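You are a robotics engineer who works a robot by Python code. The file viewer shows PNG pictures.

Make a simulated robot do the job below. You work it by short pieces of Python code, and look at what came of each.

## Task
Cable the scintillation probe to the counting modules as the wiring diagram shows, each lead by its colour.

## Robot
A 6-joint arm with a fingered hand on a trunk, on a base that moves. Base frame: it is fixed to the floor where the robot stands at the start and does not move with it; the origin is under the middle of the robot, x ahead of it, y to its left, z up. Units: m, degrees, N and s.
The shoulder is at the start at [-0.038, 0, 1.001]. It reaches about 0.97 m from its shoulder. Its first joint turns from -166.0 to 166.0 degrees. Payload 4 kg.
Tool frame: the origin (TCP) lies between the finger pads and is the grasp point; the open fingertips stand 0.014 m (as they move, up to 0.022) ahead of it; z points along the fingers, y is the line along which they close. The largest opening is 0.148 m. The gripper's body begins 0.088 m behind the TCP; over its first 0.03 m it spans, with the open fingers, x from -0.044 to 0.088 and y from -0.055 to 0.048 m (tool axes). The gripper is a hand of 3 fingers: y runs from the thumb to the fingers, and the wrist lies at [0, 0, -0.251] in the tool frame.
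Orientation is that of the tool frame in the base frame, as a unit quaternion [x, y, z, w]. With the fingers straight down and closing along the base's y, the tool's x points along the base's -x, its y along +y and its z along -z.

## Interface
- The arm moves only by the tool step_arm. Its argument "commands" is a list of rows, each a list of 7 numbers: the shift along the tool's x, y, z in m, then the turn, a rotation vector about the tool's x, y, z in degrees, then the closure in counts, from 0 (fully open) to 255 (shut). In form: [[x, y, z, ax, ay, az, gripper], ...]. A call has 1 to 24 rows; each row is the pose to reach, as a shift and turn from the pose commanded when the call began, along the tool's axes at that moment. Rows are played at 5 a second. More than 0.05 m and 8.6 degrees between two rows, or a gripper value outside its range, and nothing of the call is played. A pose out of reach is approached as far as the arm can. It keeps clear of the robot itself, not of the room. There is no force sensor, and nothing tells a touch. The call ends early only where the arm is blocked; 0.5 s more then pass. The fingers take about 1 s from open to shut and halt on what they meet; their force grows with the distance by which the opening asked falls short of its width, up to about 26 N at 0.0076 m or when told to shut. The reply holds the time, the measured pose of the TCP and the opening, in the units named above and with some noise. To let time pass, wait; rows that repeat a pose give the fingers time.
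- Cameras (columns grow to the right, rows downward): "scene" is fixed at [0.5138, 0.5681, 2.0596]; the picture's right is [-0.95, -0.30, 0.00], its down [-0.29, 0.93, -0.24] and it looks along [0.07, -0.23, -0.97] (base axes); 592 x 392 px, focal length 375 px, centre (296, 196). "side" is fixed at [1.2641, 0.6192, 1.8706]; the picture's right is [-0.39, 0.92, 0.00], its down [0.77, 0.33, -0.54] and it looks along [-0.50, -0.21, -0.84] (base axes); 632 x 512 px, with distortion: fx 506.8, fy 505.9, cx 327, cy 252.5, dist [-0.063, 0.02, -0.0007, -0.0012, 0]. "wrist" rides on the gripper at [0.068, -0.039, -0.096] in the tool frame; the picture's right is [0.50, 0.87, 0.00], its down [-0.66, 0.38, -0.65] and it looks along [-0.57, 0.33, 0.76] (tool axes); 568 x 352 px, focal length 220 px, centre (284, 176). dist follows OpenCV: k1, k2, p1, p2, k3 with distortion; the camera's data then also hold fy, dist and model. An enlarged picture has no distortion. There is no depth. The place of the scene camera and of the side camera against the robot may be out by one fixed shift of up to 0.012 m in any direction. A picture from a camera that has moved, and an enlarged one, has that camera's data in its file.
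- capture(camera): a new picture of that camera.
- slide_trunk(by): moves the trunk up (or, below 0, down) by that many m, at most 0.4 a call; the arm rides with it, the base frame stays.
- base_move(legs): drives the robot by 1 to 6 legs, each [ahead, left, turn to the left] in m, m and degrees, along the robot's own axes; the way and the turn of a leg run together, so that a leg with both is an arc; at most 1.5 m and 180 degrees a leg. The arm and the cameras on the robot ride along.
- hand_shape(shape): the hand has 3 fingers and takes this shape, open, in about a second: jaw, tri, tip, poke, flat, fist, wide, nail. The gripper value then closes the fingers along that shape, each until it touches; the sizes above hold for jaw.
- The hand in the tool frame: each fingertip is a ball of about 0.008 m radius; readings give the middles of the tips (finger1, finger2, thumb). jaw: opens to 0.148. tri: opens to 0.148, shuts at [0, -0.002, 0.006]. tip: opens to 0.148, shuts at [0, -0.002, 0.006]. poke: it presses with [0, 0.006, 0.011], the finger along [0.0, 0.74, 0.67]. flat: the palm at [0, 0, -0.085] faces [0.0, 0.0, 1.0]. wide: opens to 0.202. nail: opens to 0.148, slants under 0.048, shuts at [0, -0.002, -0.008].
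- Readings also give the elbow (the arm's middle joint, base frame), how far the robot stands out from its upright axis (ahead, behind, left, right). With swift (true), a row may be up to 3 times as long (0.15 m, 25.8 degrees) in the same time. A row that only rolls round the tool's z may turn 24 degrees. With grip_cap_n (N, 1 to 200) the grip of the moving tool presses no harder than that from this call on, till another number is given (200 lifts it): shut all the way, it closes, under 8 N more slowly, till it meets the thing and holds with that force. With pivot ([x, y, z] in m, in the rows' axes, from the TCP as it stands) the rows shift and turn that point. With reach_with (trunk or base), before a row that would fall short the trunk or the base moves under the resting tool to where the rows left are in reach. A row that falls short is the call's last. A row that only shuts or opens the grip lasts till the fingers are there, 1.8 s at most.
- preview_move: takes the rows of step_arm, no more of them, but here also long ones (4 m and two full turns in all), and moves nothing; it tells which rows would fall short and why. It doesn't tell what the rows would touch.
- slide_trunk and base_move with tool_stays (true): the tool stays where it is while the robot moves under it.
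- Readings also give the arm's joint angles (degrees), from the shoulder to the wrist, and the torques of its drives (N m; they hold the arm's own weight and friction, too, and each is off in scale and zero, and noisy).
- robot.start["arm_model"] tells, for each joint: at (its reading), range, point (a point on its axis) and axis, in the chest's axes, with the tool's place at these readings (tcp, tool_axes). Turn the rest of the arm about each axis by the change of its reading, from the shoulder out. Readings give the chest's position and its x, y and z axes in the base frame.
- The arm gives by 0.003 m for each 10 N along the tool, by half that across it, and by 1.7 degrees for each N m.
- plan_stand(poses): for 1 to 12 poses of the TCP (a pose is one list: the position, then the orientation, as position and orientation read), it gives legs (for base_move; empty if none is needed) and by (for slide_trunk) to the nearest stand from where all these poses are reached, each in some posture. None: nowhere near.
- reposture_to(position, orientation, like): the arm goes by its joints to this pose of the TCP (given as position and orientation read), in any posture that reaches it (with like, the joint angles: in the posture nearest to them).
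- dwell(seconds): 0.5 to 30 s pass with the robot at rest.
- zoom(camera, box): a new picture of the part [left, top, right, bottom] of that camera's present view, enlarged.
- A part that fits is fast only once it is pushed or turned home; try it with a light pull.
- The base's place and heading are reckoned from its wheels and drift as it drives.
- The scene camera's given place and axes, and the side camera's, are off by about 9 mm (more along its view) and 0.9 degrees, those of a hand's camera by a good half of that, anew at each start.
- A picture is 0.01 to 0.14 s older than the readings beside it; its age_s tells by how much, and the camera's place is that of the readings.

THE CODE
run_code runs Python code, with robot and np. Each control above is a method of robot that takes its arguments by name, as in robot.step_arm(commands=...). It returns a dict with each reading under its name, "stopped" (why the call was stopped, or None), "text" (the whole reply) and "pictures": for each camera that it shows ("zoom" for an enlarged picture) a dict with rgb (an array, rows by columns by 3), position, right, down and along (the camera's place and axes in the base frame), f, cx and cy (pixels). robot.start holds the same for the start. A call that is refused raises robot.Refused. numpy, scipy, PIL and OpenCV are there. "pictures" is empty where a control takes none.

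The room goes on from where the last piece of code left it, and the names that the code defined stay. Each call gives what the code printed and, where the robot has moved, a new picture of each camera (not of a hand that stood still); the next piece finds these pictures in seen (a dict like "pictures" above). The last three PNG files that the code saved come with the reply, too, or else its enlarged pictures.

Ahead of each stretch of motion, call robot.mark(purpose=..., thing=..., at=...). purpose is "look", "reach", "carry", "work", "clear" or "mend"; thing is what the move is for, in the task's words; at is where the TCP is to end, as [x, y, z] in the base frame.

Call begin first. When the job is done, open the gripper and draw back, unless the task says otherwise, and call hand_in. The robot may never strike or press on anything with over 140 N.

Request:
begin()

```text
The code runs in /workdir/runs/start0.
clock: 0.0
position: [0.331, -0.0977, 1.2739]
orientation: [0.0, 1.0, 0.0, -0.001]
grip_width: 0.1479
shape: jaw
fingertips: [[0.0709, 0.0403, 0.0055], [-0.0713, 0.0407, 0.0062], [0.0002, -0.0819, 0.0061]]
joint angles: [20.7, -5.9, 0.0, 65.1, 4.2, 110.1, -108.9]
joint torques: [-0.17, -11.95, -0.4, -5.17, 0.1, 0.02, 0.06]
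elbow: [0.0348, -0.0004, 1.3712]
trunk travel left (down, up): [-0.15, 0.167]
robot x, y, heading: [-0.002, 0.0032, -0.2]
stands out: [0.414, 0.316, 0.349, 0.26]
chest position: [-0.0659, -0.0015, 1.0054]
chest axes: [[0.9806, 0.0, -0.196], [0.0, 1.0, 0.0], [0.196, 0.0, 0.9806]]
at 0 s; pictures: scene, wrist, side
```

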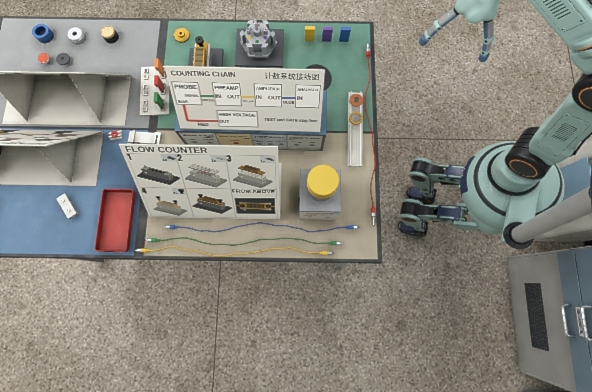

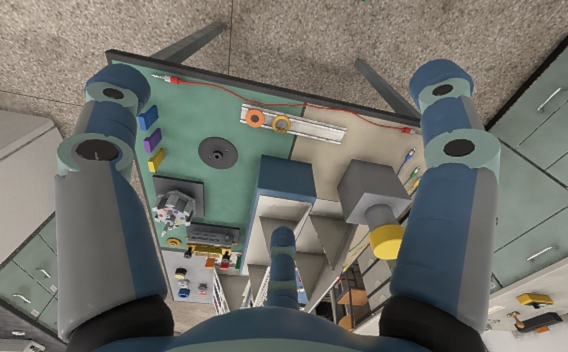

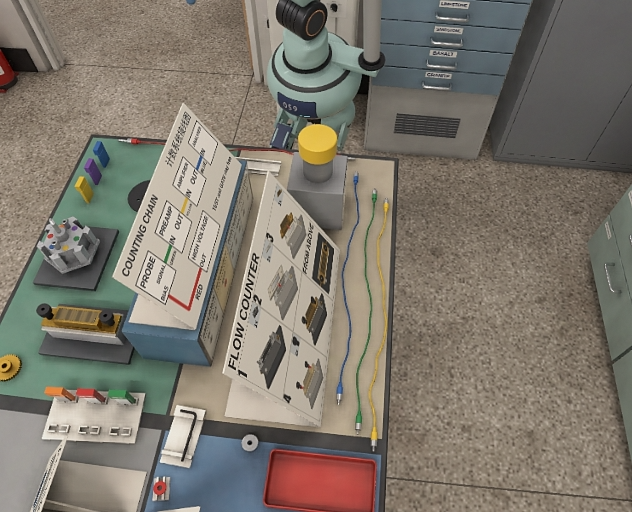

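```python
print(robot.start.keys())
print(robot.start['arm_model'])
for k,v in robot.start['pictures'].items():
    print(k,{a:b for a,b in v.items() if a!='rgb'})
r=robot.zoom(camera='scene',box=[150,50,350,182])
r=robot.zoom(camera='scene',box=[110,130,390,270])
r=robot.zoom(camera='side',box=[110,90,410,390])
```

```text
dict_keys(['stopped', 'text', 'clock', 'position', 'orientation', 'grip_width', 'shape', 'fingertips', 'joint angles', 'joint torques', 'elbow', 'trunk travel left (down, up)', 'robot x, y, heading', 'stands out', 'chest position', 'chest axes', 'pictures', 'arm_model'])
{'at': [20.69, -5.87, 0.0, 65.1, 4.24, 110.1, -108.87], 'range': [[-164.0, 164.0], [-84.0, 118.0], [0.0, 0.0], [2.0, 147.0], [-164.0, 164.0], [-115.0, 115.0], [-172.0, 172.0]], 'point': [[0.03, 0.0, -0.1675], [0.03, 0.0, 0.0], [0.0193, 0.0041, 0.1117], [0.0296, 0.0002, 0.3763], [0.1003, -0.0265, 0.4656], [0.2892, -0.0979, 0.5858], [0.3029, -0.0979, 0.5172]], 'axis': [[0.0, 0.0, -1.0], [0.3534, 0.9355, 0.0], [0.0, 0.0, 0.0], [0.3534, 0.9355, 0.0], [0.8038, -0.3036, 0.5116], [0.317, 0.9463, 0.0635], [0.1964, 0.0, -0.9805]], 'slides': [False, False, False, False, False, False, False], 'tcp': [0.3384, -0.0979, 0.34], 'tool_axes': [[-0.9805, -0.0001, -0.1964], [-0.0001, 1.0, 0.0], [0.1964, 0.0, -0.9805]]}
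scene {'position': array([0.5138, 0.5681, 2.0596]), 'right': array([-0.9544, -0.2984,  0.    ]), 'down': array([-0.29  ,  0.9274, -0.2364]), 'along': array([ 0.0706, -0.2256, -0.9717]), 'f': 375.4, 'cx': 296.0, 'cy': 196.0, 'age_s': 0.121}
wrist {'position': array([ 0.2642, -0.1354,  1.3689]), 'right': array([-0.5001,  0.866 , -0.0009]), 'down': array([0.6554, 0.3791, 0.6533]), 'along': array([ 0.5661,  0.3262, -0.757 ]), 'f': 220.4, 'cx': 284.0, 'cy': 176.0, 'age_s': 0.11}
side {'position': array([1.2641, 0.6192, 1.8706]), 'right': array([-0.3927,  0.9196,  0.    ]), 'down': array([ 0.7728,  0.33  , -0.5421]), 'along': array([-0.4986, -0.2129, -0.8403]), 'f': 506.8, 'cx': 327.0, 'cy': 252.5, 'fy': 505.9, 'dist': array([-0.063 ,  0.02  , -0.0007, -0.0012,  0.    ]), 'model': 'radial', 'age_s': 0.111}
at 0 s; pictures: 002_zoom.png, 003_zoom.png, 004_zoom.png
```

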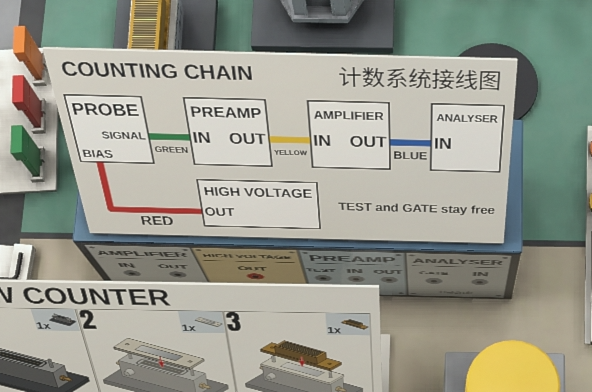

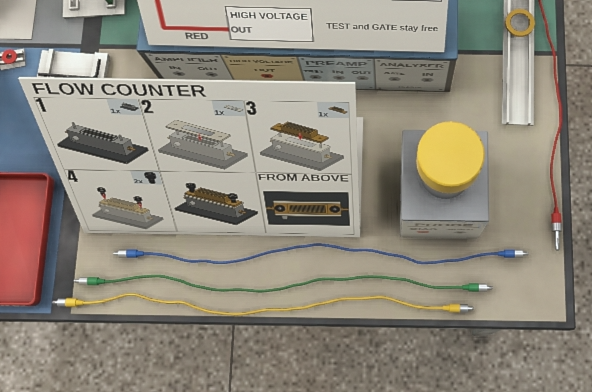

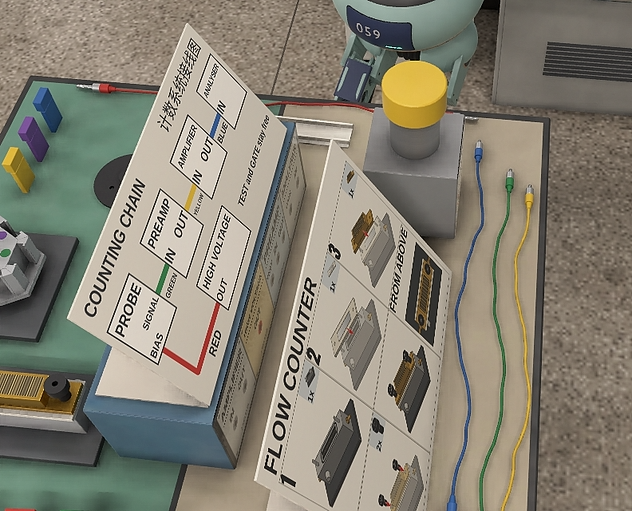

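```python
from PIL import Image
import cv2, os
Z={}
def zoom(name,cam,box,scale=2,save=True):
    r=robot.zoom(camera=cam,box=box)
    p=r['pictures']['zoom']
    Z[name]=p
    if save:
        im=Image.fromarray(p['rgb'])
        im=im.resize((im.width*scale,im.height*scale),Image.LANCZOS)
        im.save(name+'.png')
    return p
p=zoom('s_mod1','scene',[172,110,262,170])
print({a:b for a,b in p.items() if a!='rgb'},p['rgb'].shape)
p=zoom('s_mod2','scene',[245,110,335,170])
p=zoom('s_probe','scene',[290,190,390,256])
```

```text
{'position': array([0.5138, 0.5681, 2.0596]), 'right': array([-0.9544, -0.2984,  0.    ]), 'down': array([-0.29  ,  0.9274, -0.2364]), 'along': array([ 0.0706, -0.2256, -0.9717]), 'f': 2452.6, 'cx': 812.1, 'cy': 561.9, 'age_s': 0.121} (392, 592, 3)
at 0 s; pictures: s_mod1.png, s_mod2.png, s_probe.png
```

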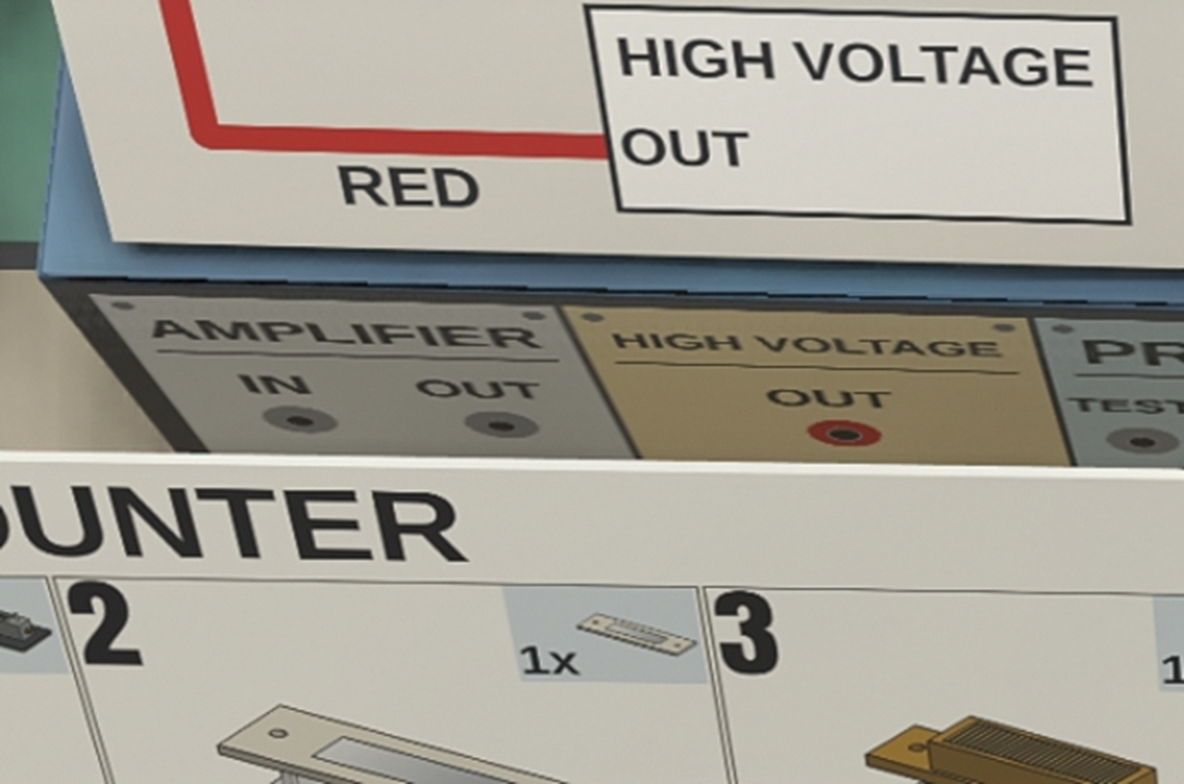

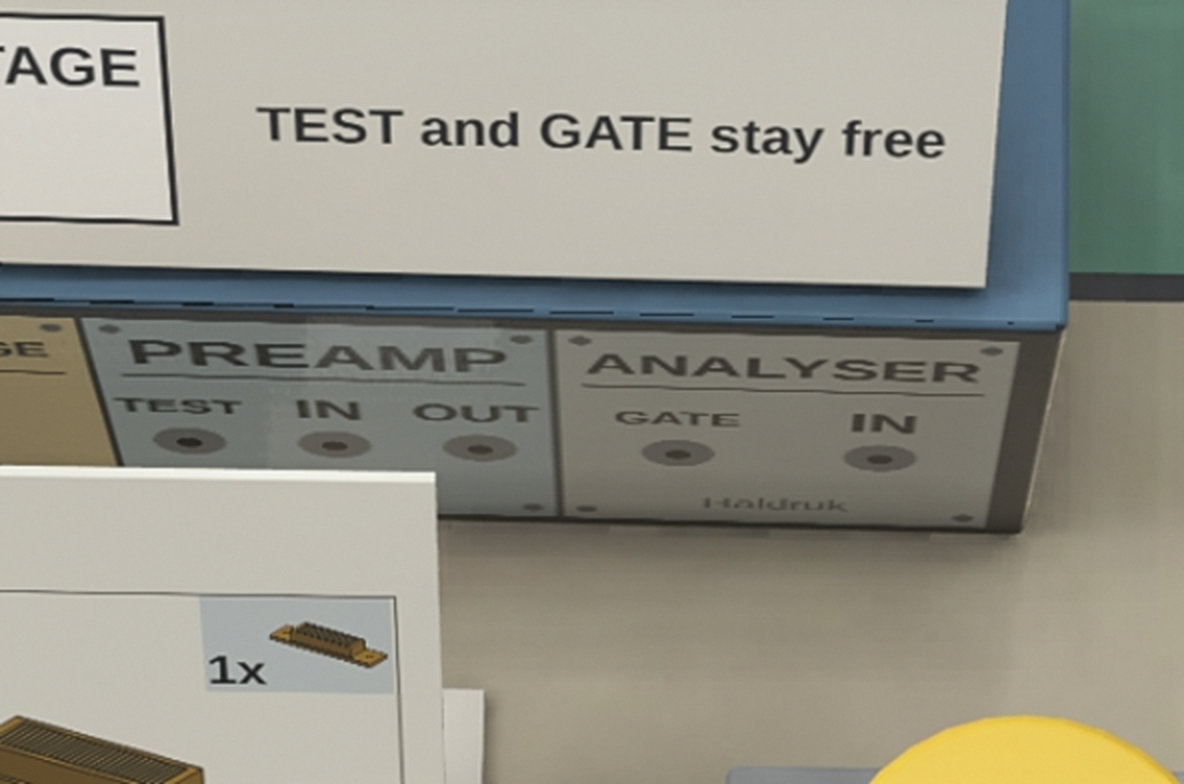

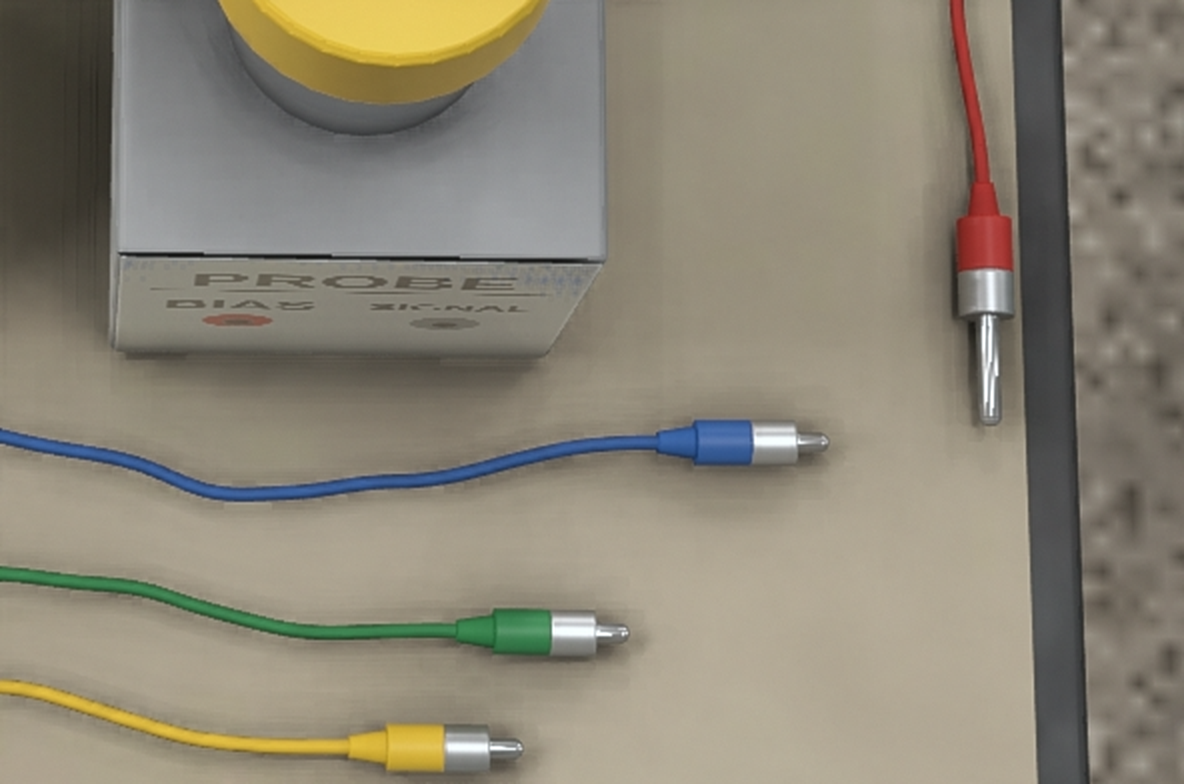

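```python
p=zoom('d_mod','side',[160,150,320,380])
p=zoom('d_probe','side',[270,110,410,240])
p=zoom('d_far','side',[200,340,400,470])
```

```text
at 0 s; pictures: d_mod.png, d_probe.png, d_far.png
```

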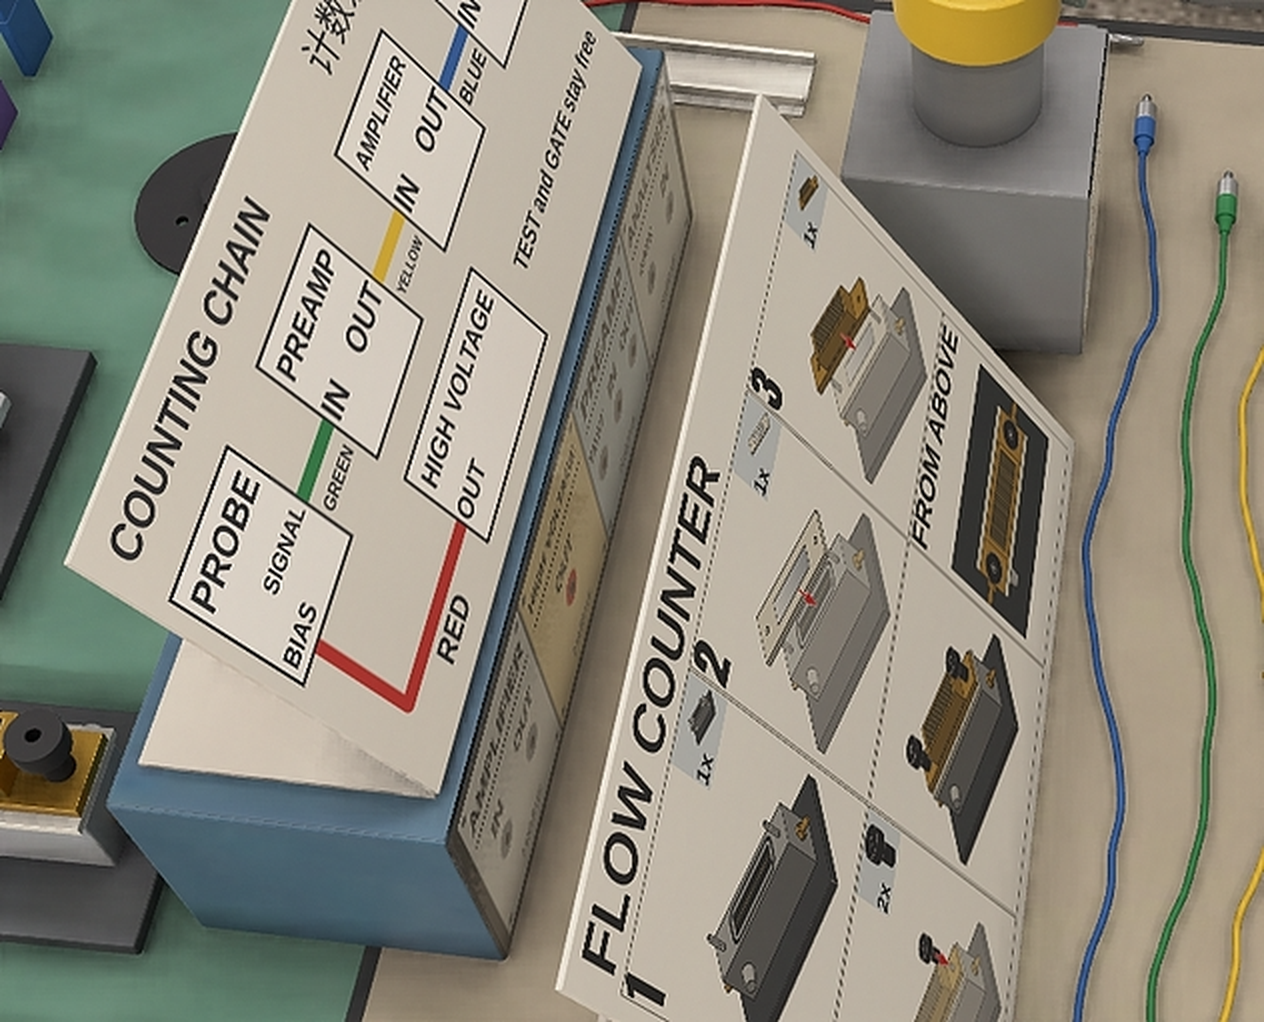

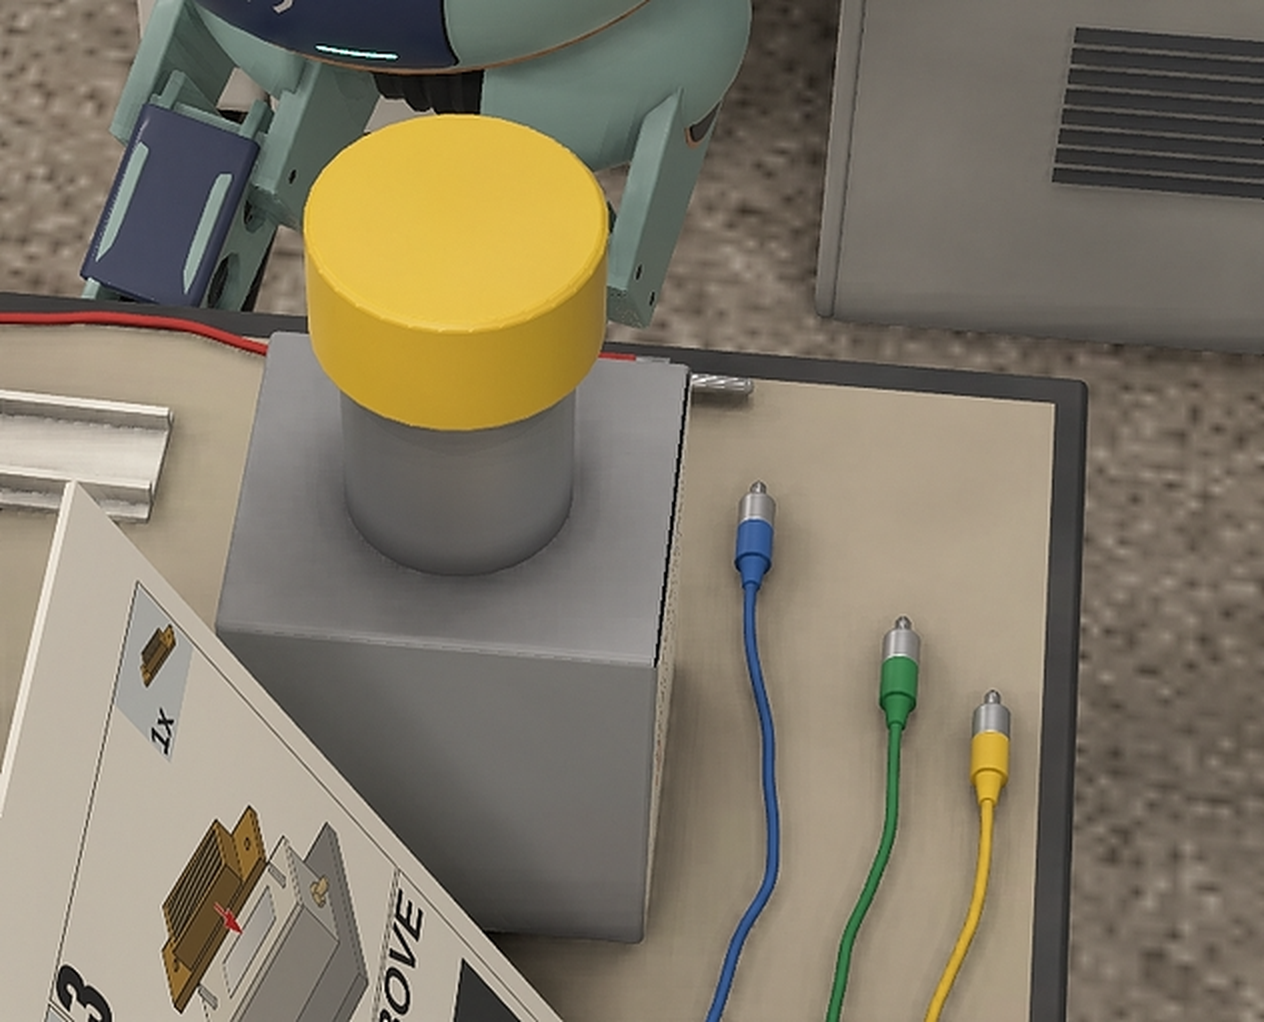

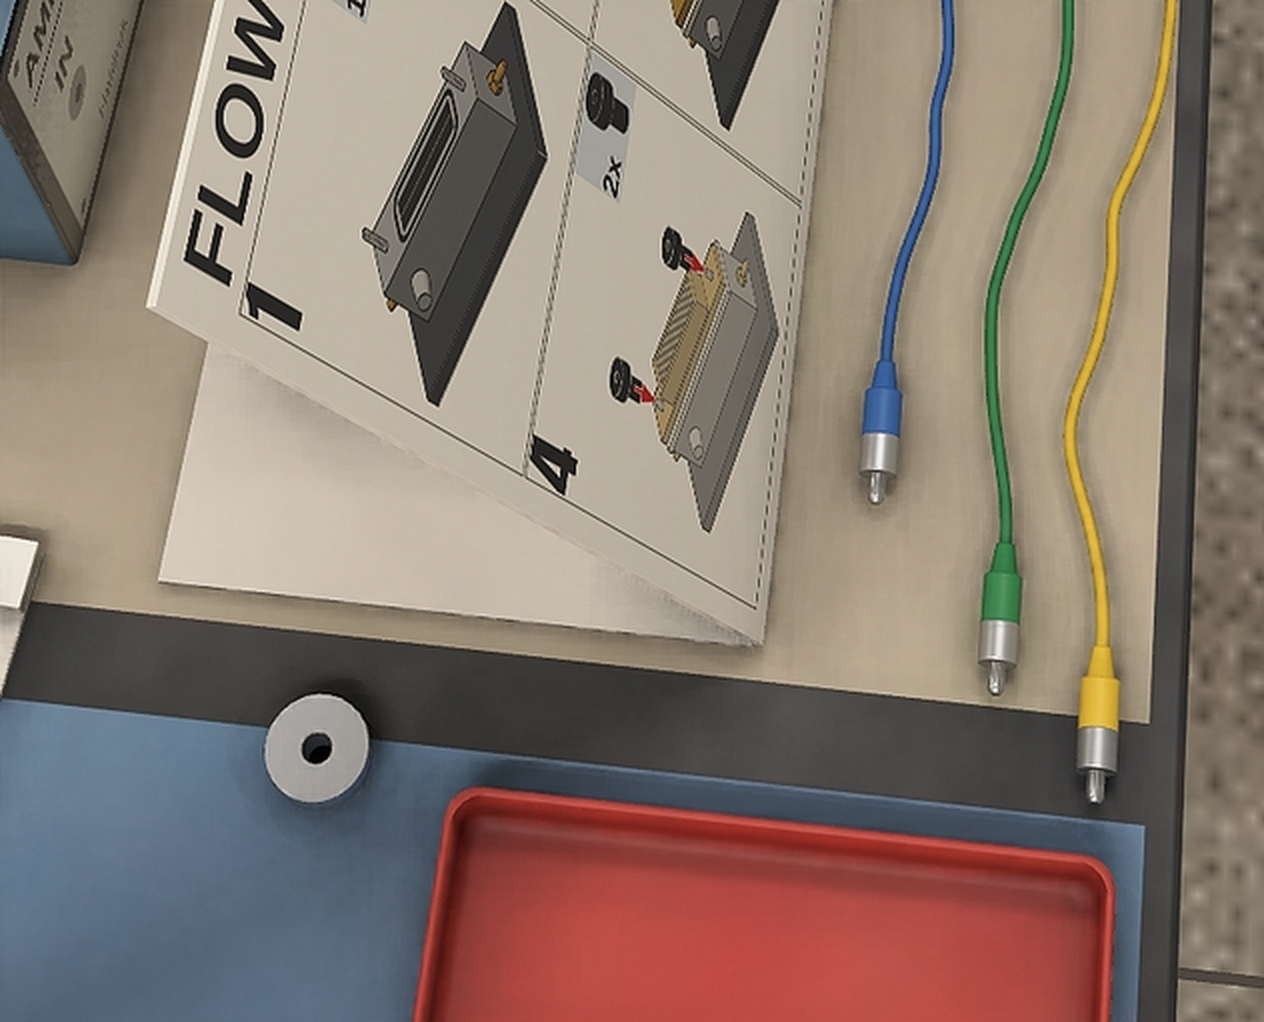

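```python
def ray(p,u,v,s=2):
    u=u/s; v=v/s
    d=p['along']+p['right']*(u-p['cx'])/p['f']+p['down']*(v-p['cy'])/p.get('fy',p['f'])
    return np.array(p['position']),d/np.linalg.norm(d)
def tri(*rays):
    A=np.zeros((3,3));b=np.zeros(3)
    for o,d in rays:
        M=np.eye(3)-np.outer(d,d);A+=M;b+=M@o
    x=np.linalg.solve(A,b)
    e=[np.linalg.norm(np.cross(x-o,d)) for o,d in rays]
    return x,e
def onz(r,z):
    o,d=r; return o+d*(z-o[2])/d[2]
def proj(p,X,s=2):
    d=np.array(X)-p['position']; z=d@p['along']
    return np.array([p['cx']+p['f']*(d@p['right'])/z,p['cy']+p.get('fy',p['f'])*(d@p['down'])/z])*s
np.set_printoptions(precision=4,suppress=True,linewidth=160)
pairs={
'blue tip':(('s_probe',829,441),('d_probe',759,483)),
'green tip':(('s_probe',629,633),('d_probe',903,617)),
'yellow tip':(('s_probe',523,749),('d_probe',993,691)),
'red tip':(('s_probe',991,424),('d_probe',753,386)),
'probe top ff':(('s_probe',120,255),('d_probe',655,665)),
'probe top fn':(('s_probe',605,262),('d_probe',689,367)),
'probe bot ff':(('s_probe',115,350),('d_probe',642,941)),
'bin top ff':(('s_mod1',40,275),('d_mod',445,843)),
'bin top fn':(('s_mod2',1065,327),('d_mod',662,50)),
'bin bot fn':(('s_mod2',1021,531),('d_mod',692,218)),
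'sign top n':(('s_mod2',436,474),('d_mod',757,95)),
'amp in':(('s_mod1',299,420),('d_mod',507,840)),
'amp out':(('s_mod1',501,425),('d_mod',531,742)),
'hv out':(('s_mod1',845,434),('d_mod',571,587)),
'test':(('s_mod2',190,441),('d_mod',604,462)),
'pre in':(('s_mod2',334,445),('d_mod',618,407)),
'pre out':(('s_mod2',480,449),('d_mod',632,353)),
'gate':(('s_mod2',678,453),('d_mod',651,278)),
'an in':(('s_mod2',879,459),('d_mod',669,208)),
}
for k,v in pairs.items():
    x,e=tri(*[ray(Z[n],a,b) for n,a,b in v]); print(k,x,np.round(e,4))
p=zoom('s_sign','scene',[110,135,290,265])
p=zoom('s_red','scene',[320,30,400,130])
p=zoom('d_sign','side',[60,90,420,450])
```

```text
blue tip [0.3692 0.3225 0.8275] [0.0024 0.0024]
green tip [0.4082 0.3907 0.8294] [0.0021 0.0021]
yellow tip [0.4275 0.4301 0.8303] [0.002 0.002]
red tip [0.3272 0.304  0.8276] [0.0021 0.0021]
probe top ff [0.5671 0.3588 0.9669] [0.0031 0.0031]
probe top fn [0.4506 0.3233 0.9647] [0.0027 0.0027]
probe bot ff [0.5672 0.3581 0.8267] [0.0033 0.0033]
bin top ff [1.0124 0.2366 0.9737] [0.0063 0.0063]
bin top fn [0.5611 0.1032 0.966 ] [0.0038 0.0038]
bin bot fn [0.5623 0.1015 0.8209] [0.0046 0.0046]
sign top n [0.6711 0.2309 1.0979] [0.0043 0.0043]
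amp in [0.9751 0.2266 0.8865] [0.0061 0.0061]
amp out [0.9259 0.2118 0.8859] [0.0056 0.0056]
hv out [0.8419 0.187  0.8846] [0.0051 0.0051]
test [0.7687 0.1658 0.8842] [0.005 0.005]
pre in [0.7338 0.1549 0.882 ] [0.0048 0.0048]
pre out [0.6982 0.1439 0.8798] [0.0046 0.0046]
gate [0.6495 0.13   0.8811] [0.0044 0.0044]
an in [0.6002 0.1153 0.8796] [0.004 0.004]
at 0 s; pictures: s_sign.png, s_red.png, d_sign.png
```

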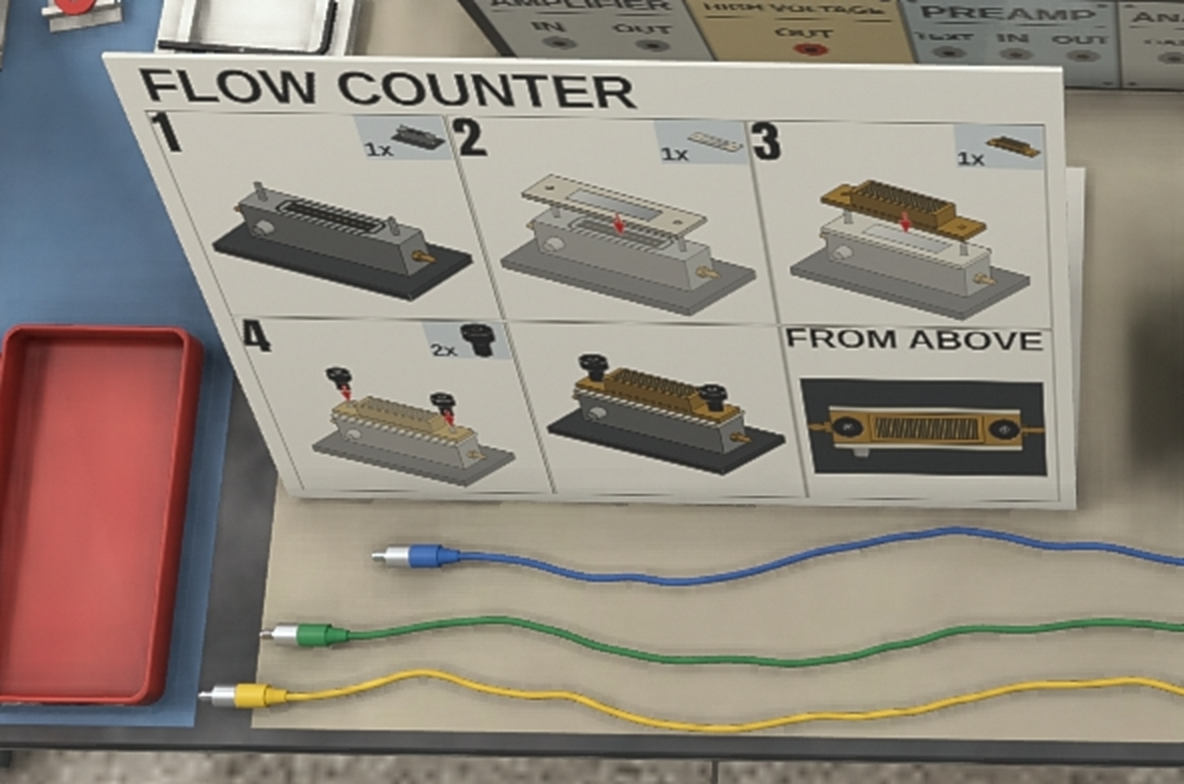

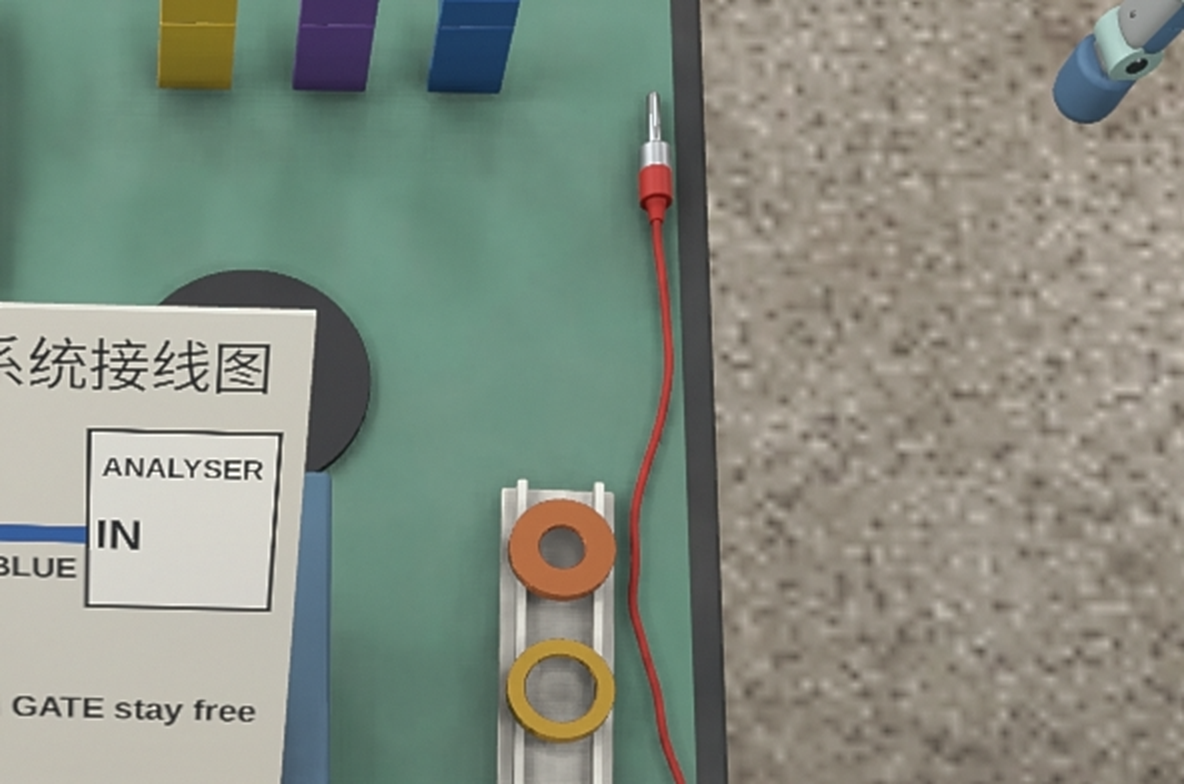

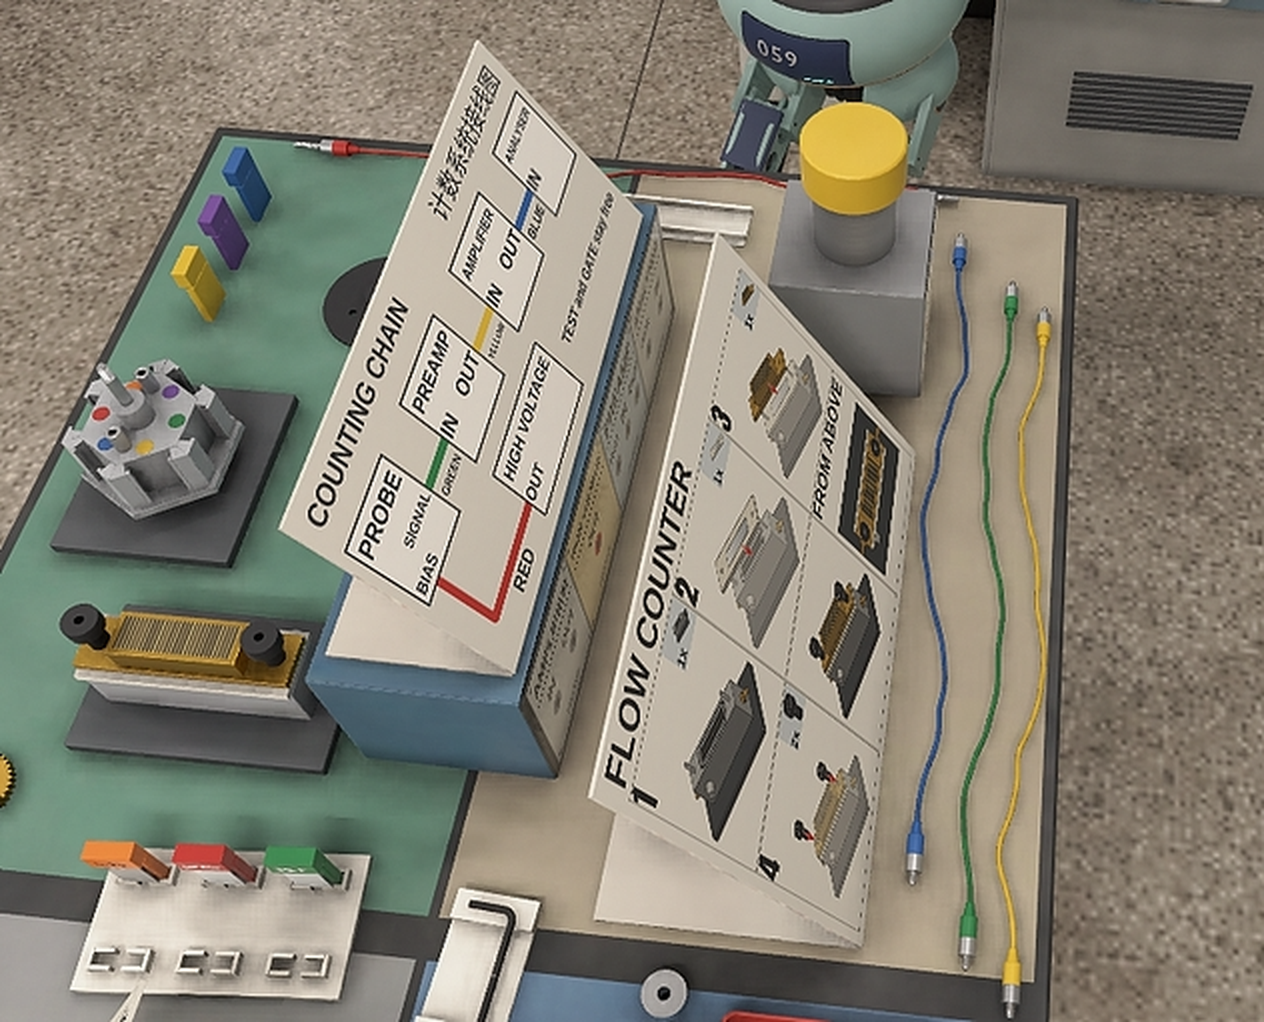

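```python
pairs.update({
'sign top far':(('s_sign',104,54),('d_sign',590,797)),
'sign top near':(('s_sign',1062,68),('d_sign',719,233)),
'sign bot far':(('s_sign',289,494),('d_sign',863,946)),
'sign bot near':(('s_sign',1075,508),('d_sign',914,452)),
'blue far':(('s_sign',372,556),('d_far',876,502)),
'green far':(('s_sign',259,635),('d_far',995,694)),
'yellow far':(('s_sign',198,695),('d_far',1095,802)),
'red far':(('s_red',653,93),('d_sign',294,146)),
'diag top near':(('s_red',316,311),('d_sign',476,41)),
})
P={}
for k,v in pairs.items():
    x,e=tri(*[ray(Z[n],a,b) for n,a,b in v]); P[k]=x
th=np.arctan2(*(P['amp in']-P['an in'])[[1,0]]);print(np.degrees(th))
U=np.array([np.cos(th),np.sin(th),0]);N=np.array([-np.sin(th),np.cos(th),0]);O=P['an in']*[1,1,0]
def tb(x): return np.array([(x-O)@U,(x-O)@N,x[2]])
for k,x in P.items(): print(k,x,tb(x))
print('sign foot far',tb(onz(ray(Z['d_far'],161,581),0.83)))
print('sign foot near',tb(onz(ray(Z['s_sign'],1085,168),0.825)))
print('table corner',tb(onz(ray(Z['d_sign'],1077,199),0.82)),tb(onz(ray(Z['d_sign'],219,128),0.82)))
print('robot',tb(np.array([0,0,0.])))
print('diag top far', tb(tri(ray(Z['d_sign'],280,527),ray(robot.start['pictures']['scene'],164,66,1))[0]))
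print('probe cap', tb(tri(ray(Z['d_probe'],456,222),ray(robot.start['pictures']['scene'],323.5,181,1))[0]))
print('probe back far', tb(onz(ray(Z['d_probe'],217,626),0.966)))
for n in ['scene','side','wrist']:
    Image.fromarray(robot.start['pictures'][n]['rgb']).resize((1184*3//2,784*3//2) if n=='scene' else tuple(np.array(robot.start['pictures'][n]['rgb'].shape[1::-1])*2),Image.LANCZOS).save(n+'0.png')
```

```text
16.536691742647463
blue tip [0.3692 0.3225 0.8275] [-0.1625  0.2644  0.8275]
green tip [0.4082 0.3907 0.8294] [-0.1056  0.3187  0.8294]
yellow tip [0.4275 0.4301 0.8303] [-0.0759  0.351   0.8303]
red tip [0.3272 0.304  0.8276] [-0.208   0.2587  0.8276]
probe top ff [0.5671 0.3588 0.9669] [0.0376 0.2429 0.9669]
probe top fn [0.4506 0.3233 0.9647] [-0.0841  0.2421  0.9647]
probe bot ff [0.5672 0.3581 0.8267] [0.0376 0.2422 0.8267]
bin top ff [1.0124 0.2366 0.9737] [ 0.4298 -0.001   0.9737]
bin top fn [0.5611 0.1032 0.966 ] [-0.0409 -0.0004  0.966 ]
bin bot fn [0.5623 0.1015 0.8209] [-0.0403 -0.0024  0.8209]
sign top n [0.6711 0.2309 1.0979] [0.1009 0.0906 1.0979]
amp in [0.9751 0.2266 0.8865] [ 0.3911 -0.      0.8865]
amp out [0.9259 0.2118 0.8859] [ 0.3397 -0.0002  0.8859]
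hv out [0.8419 0.187  0.8846] [0.2521 0.     0.8846]
test [0.7687 0.1658 0.8842] [0.1759 0.0005 0.8842]
pre in [0.7338 0.1549 0.882 ] [ 0.1394 -0.      0.882 ]
pre out [0.6982 0.1439 0.8798] [ 0.1022 -0.0005  0.8798]
gate [0.6495 0.13   0.8811] [0.0515 0.0001 0.8811]
an in [0.6002 0.1153 0.8796] [0.     0.     0.8796]
sign top far [1.0817 0.3577 1.1053] [0.5306 0.0953 1.1053]
sign top near [0.6709 0.2329 1.0994] [0.1013 0.0926 1.0994]
sign bot far [1.0388 0.5036 0.8448] [0.5311 0.2474 0.8448]
sign bot near [0.6292 0.378  0.8329] [0.1026 0.2436 0.8329]
blue far [0.9837 0.5203 0.843 ] [0.4829 0.2791 0.843 ]
green far [1.0249 0.5779 0.8448] [0.5389 0.3226 0.8448]
yellow far [1.043  0.6175 0.8461] [0.5675 0.3554 0.8461]
red far [ 0.523  -0.3648  0.8216] [-0.2106 -0.4382  0.8216]
diag top near [0.6094 0.0028 1.151 ] [-0.0232 -0.1104  1.151 ]
sign foot far [0.5323 0.0566 0.83  ]
sign foot near [0.1015 0.0412 0.825 ]
table corner [-0.2278  0.379   0.82  ] [-0.2255 -0.5204  0.82  ]
robot [-0.6081  0.0603  0.    ]
diag top far [ 0.4092 -0.108   1.1599]
probe cap [-0.0242  0.1788  1.0773]
probe back far [0.038  0.1153 0.966 ]
at 0 s; pictures: scene0.png, side0.png, wrist0.png
```

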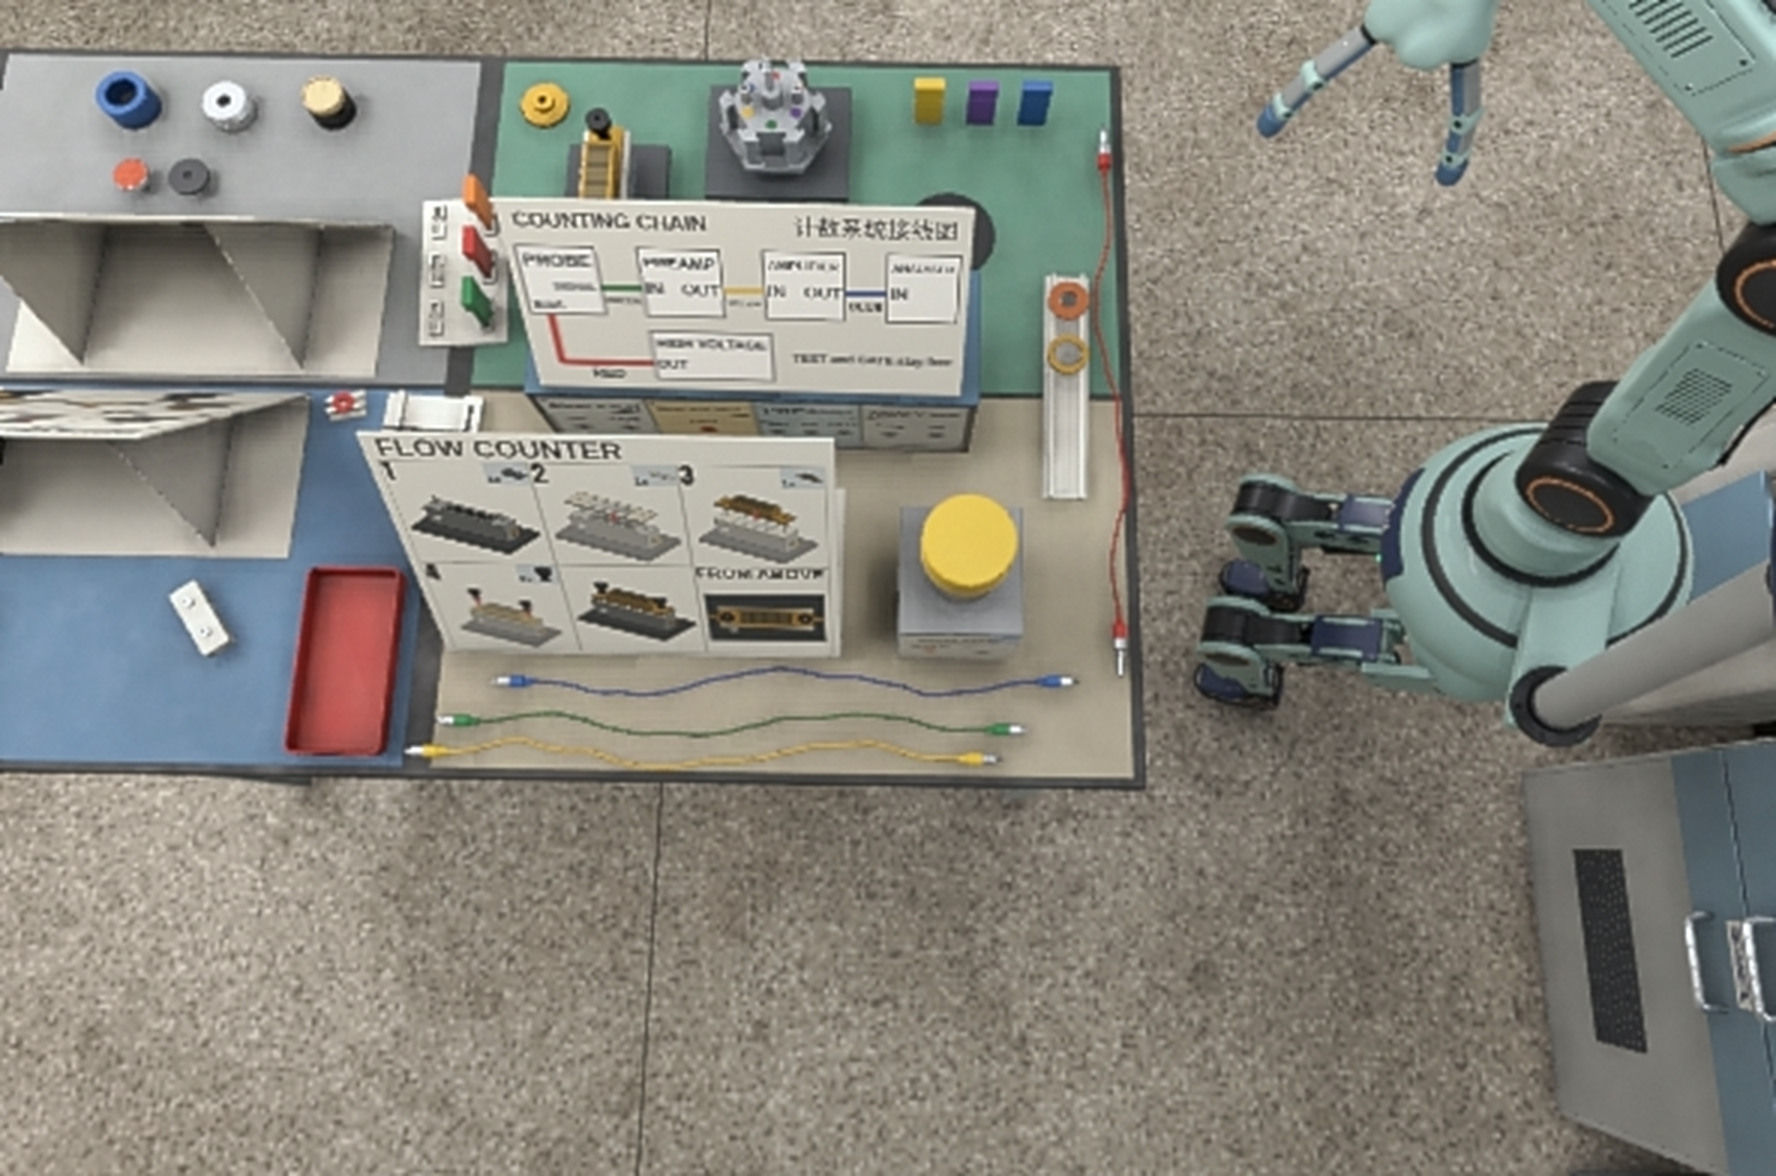

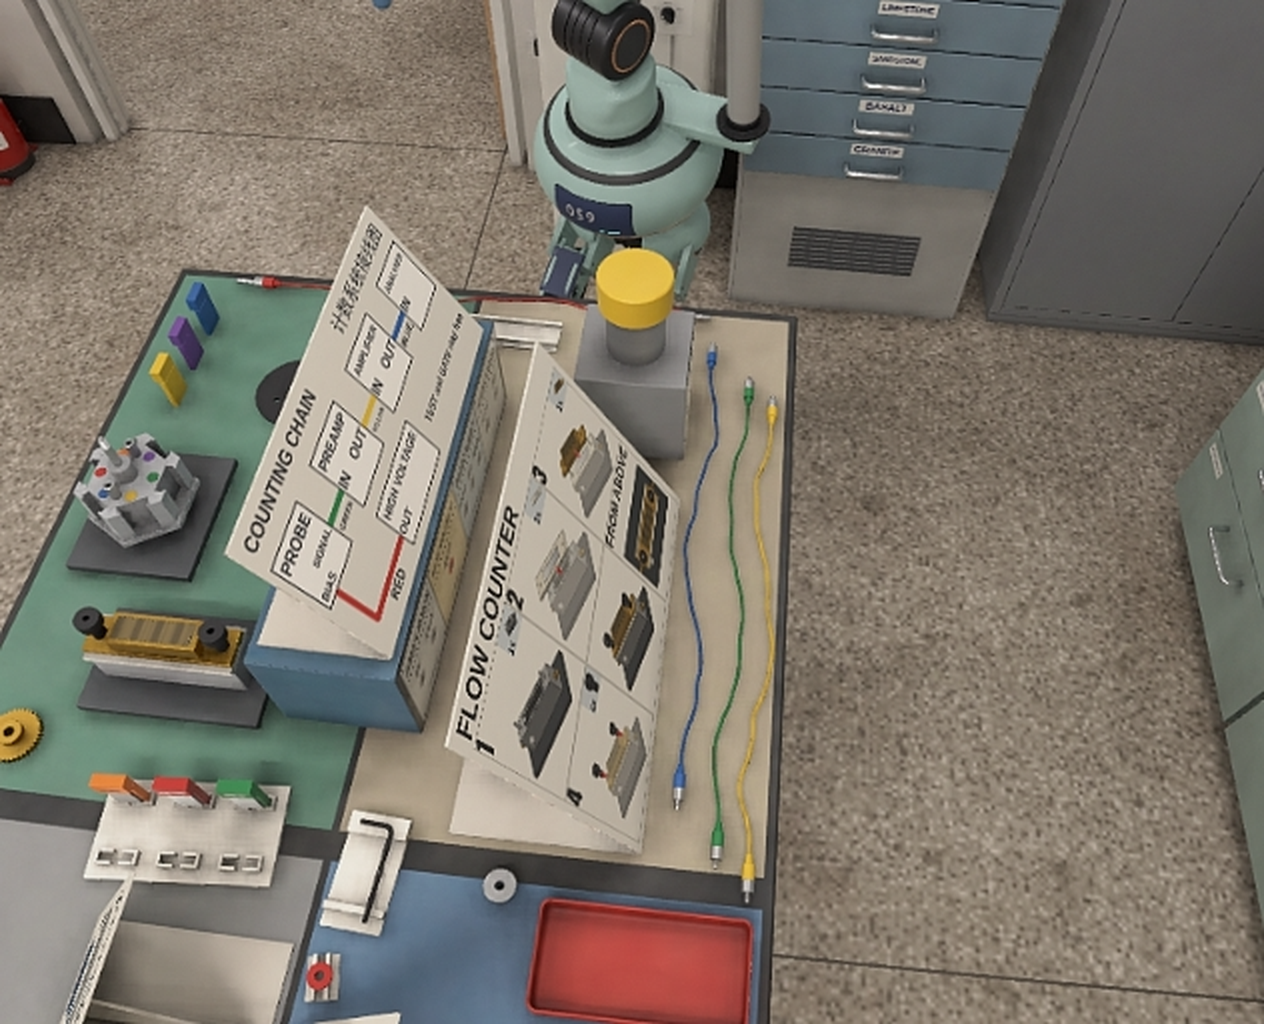

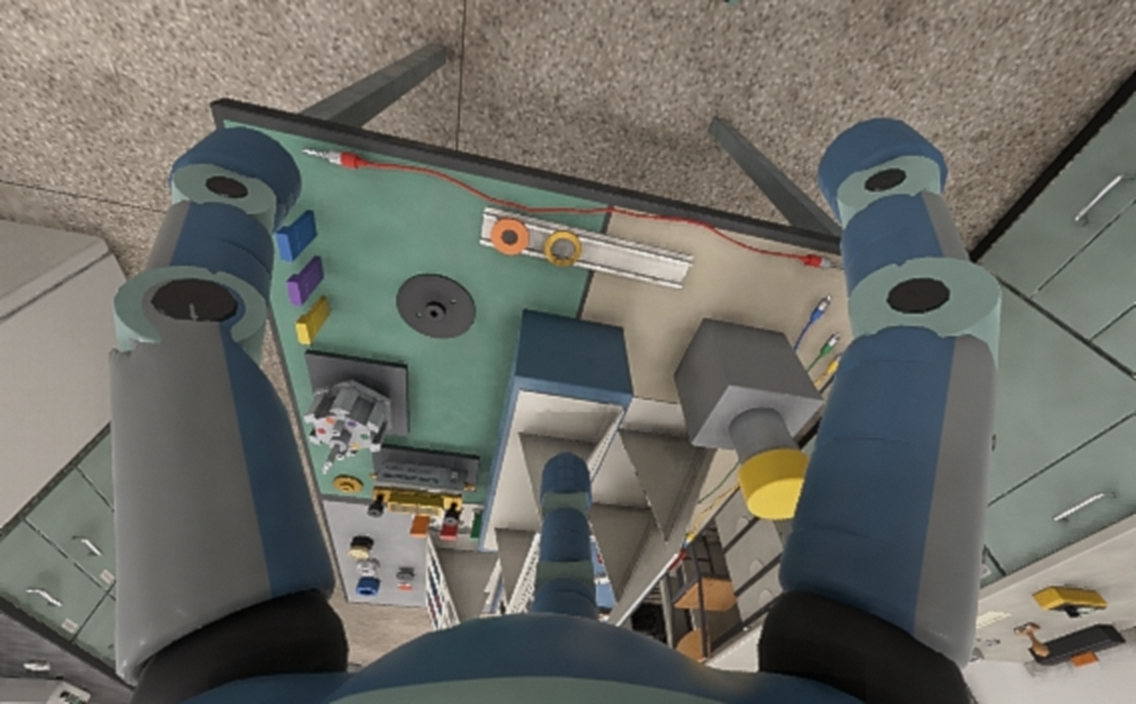

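```python
p=zoom('w_gap','wrist',[230,150,410,320])
p=zoom('s_hand','scene',[400,0,592,128])
p=zoom('s_other','scene',[0,60,170,200])
```

```text
at 0 s; pictures: w_gap.png, s_hand.png, s_other.png
```

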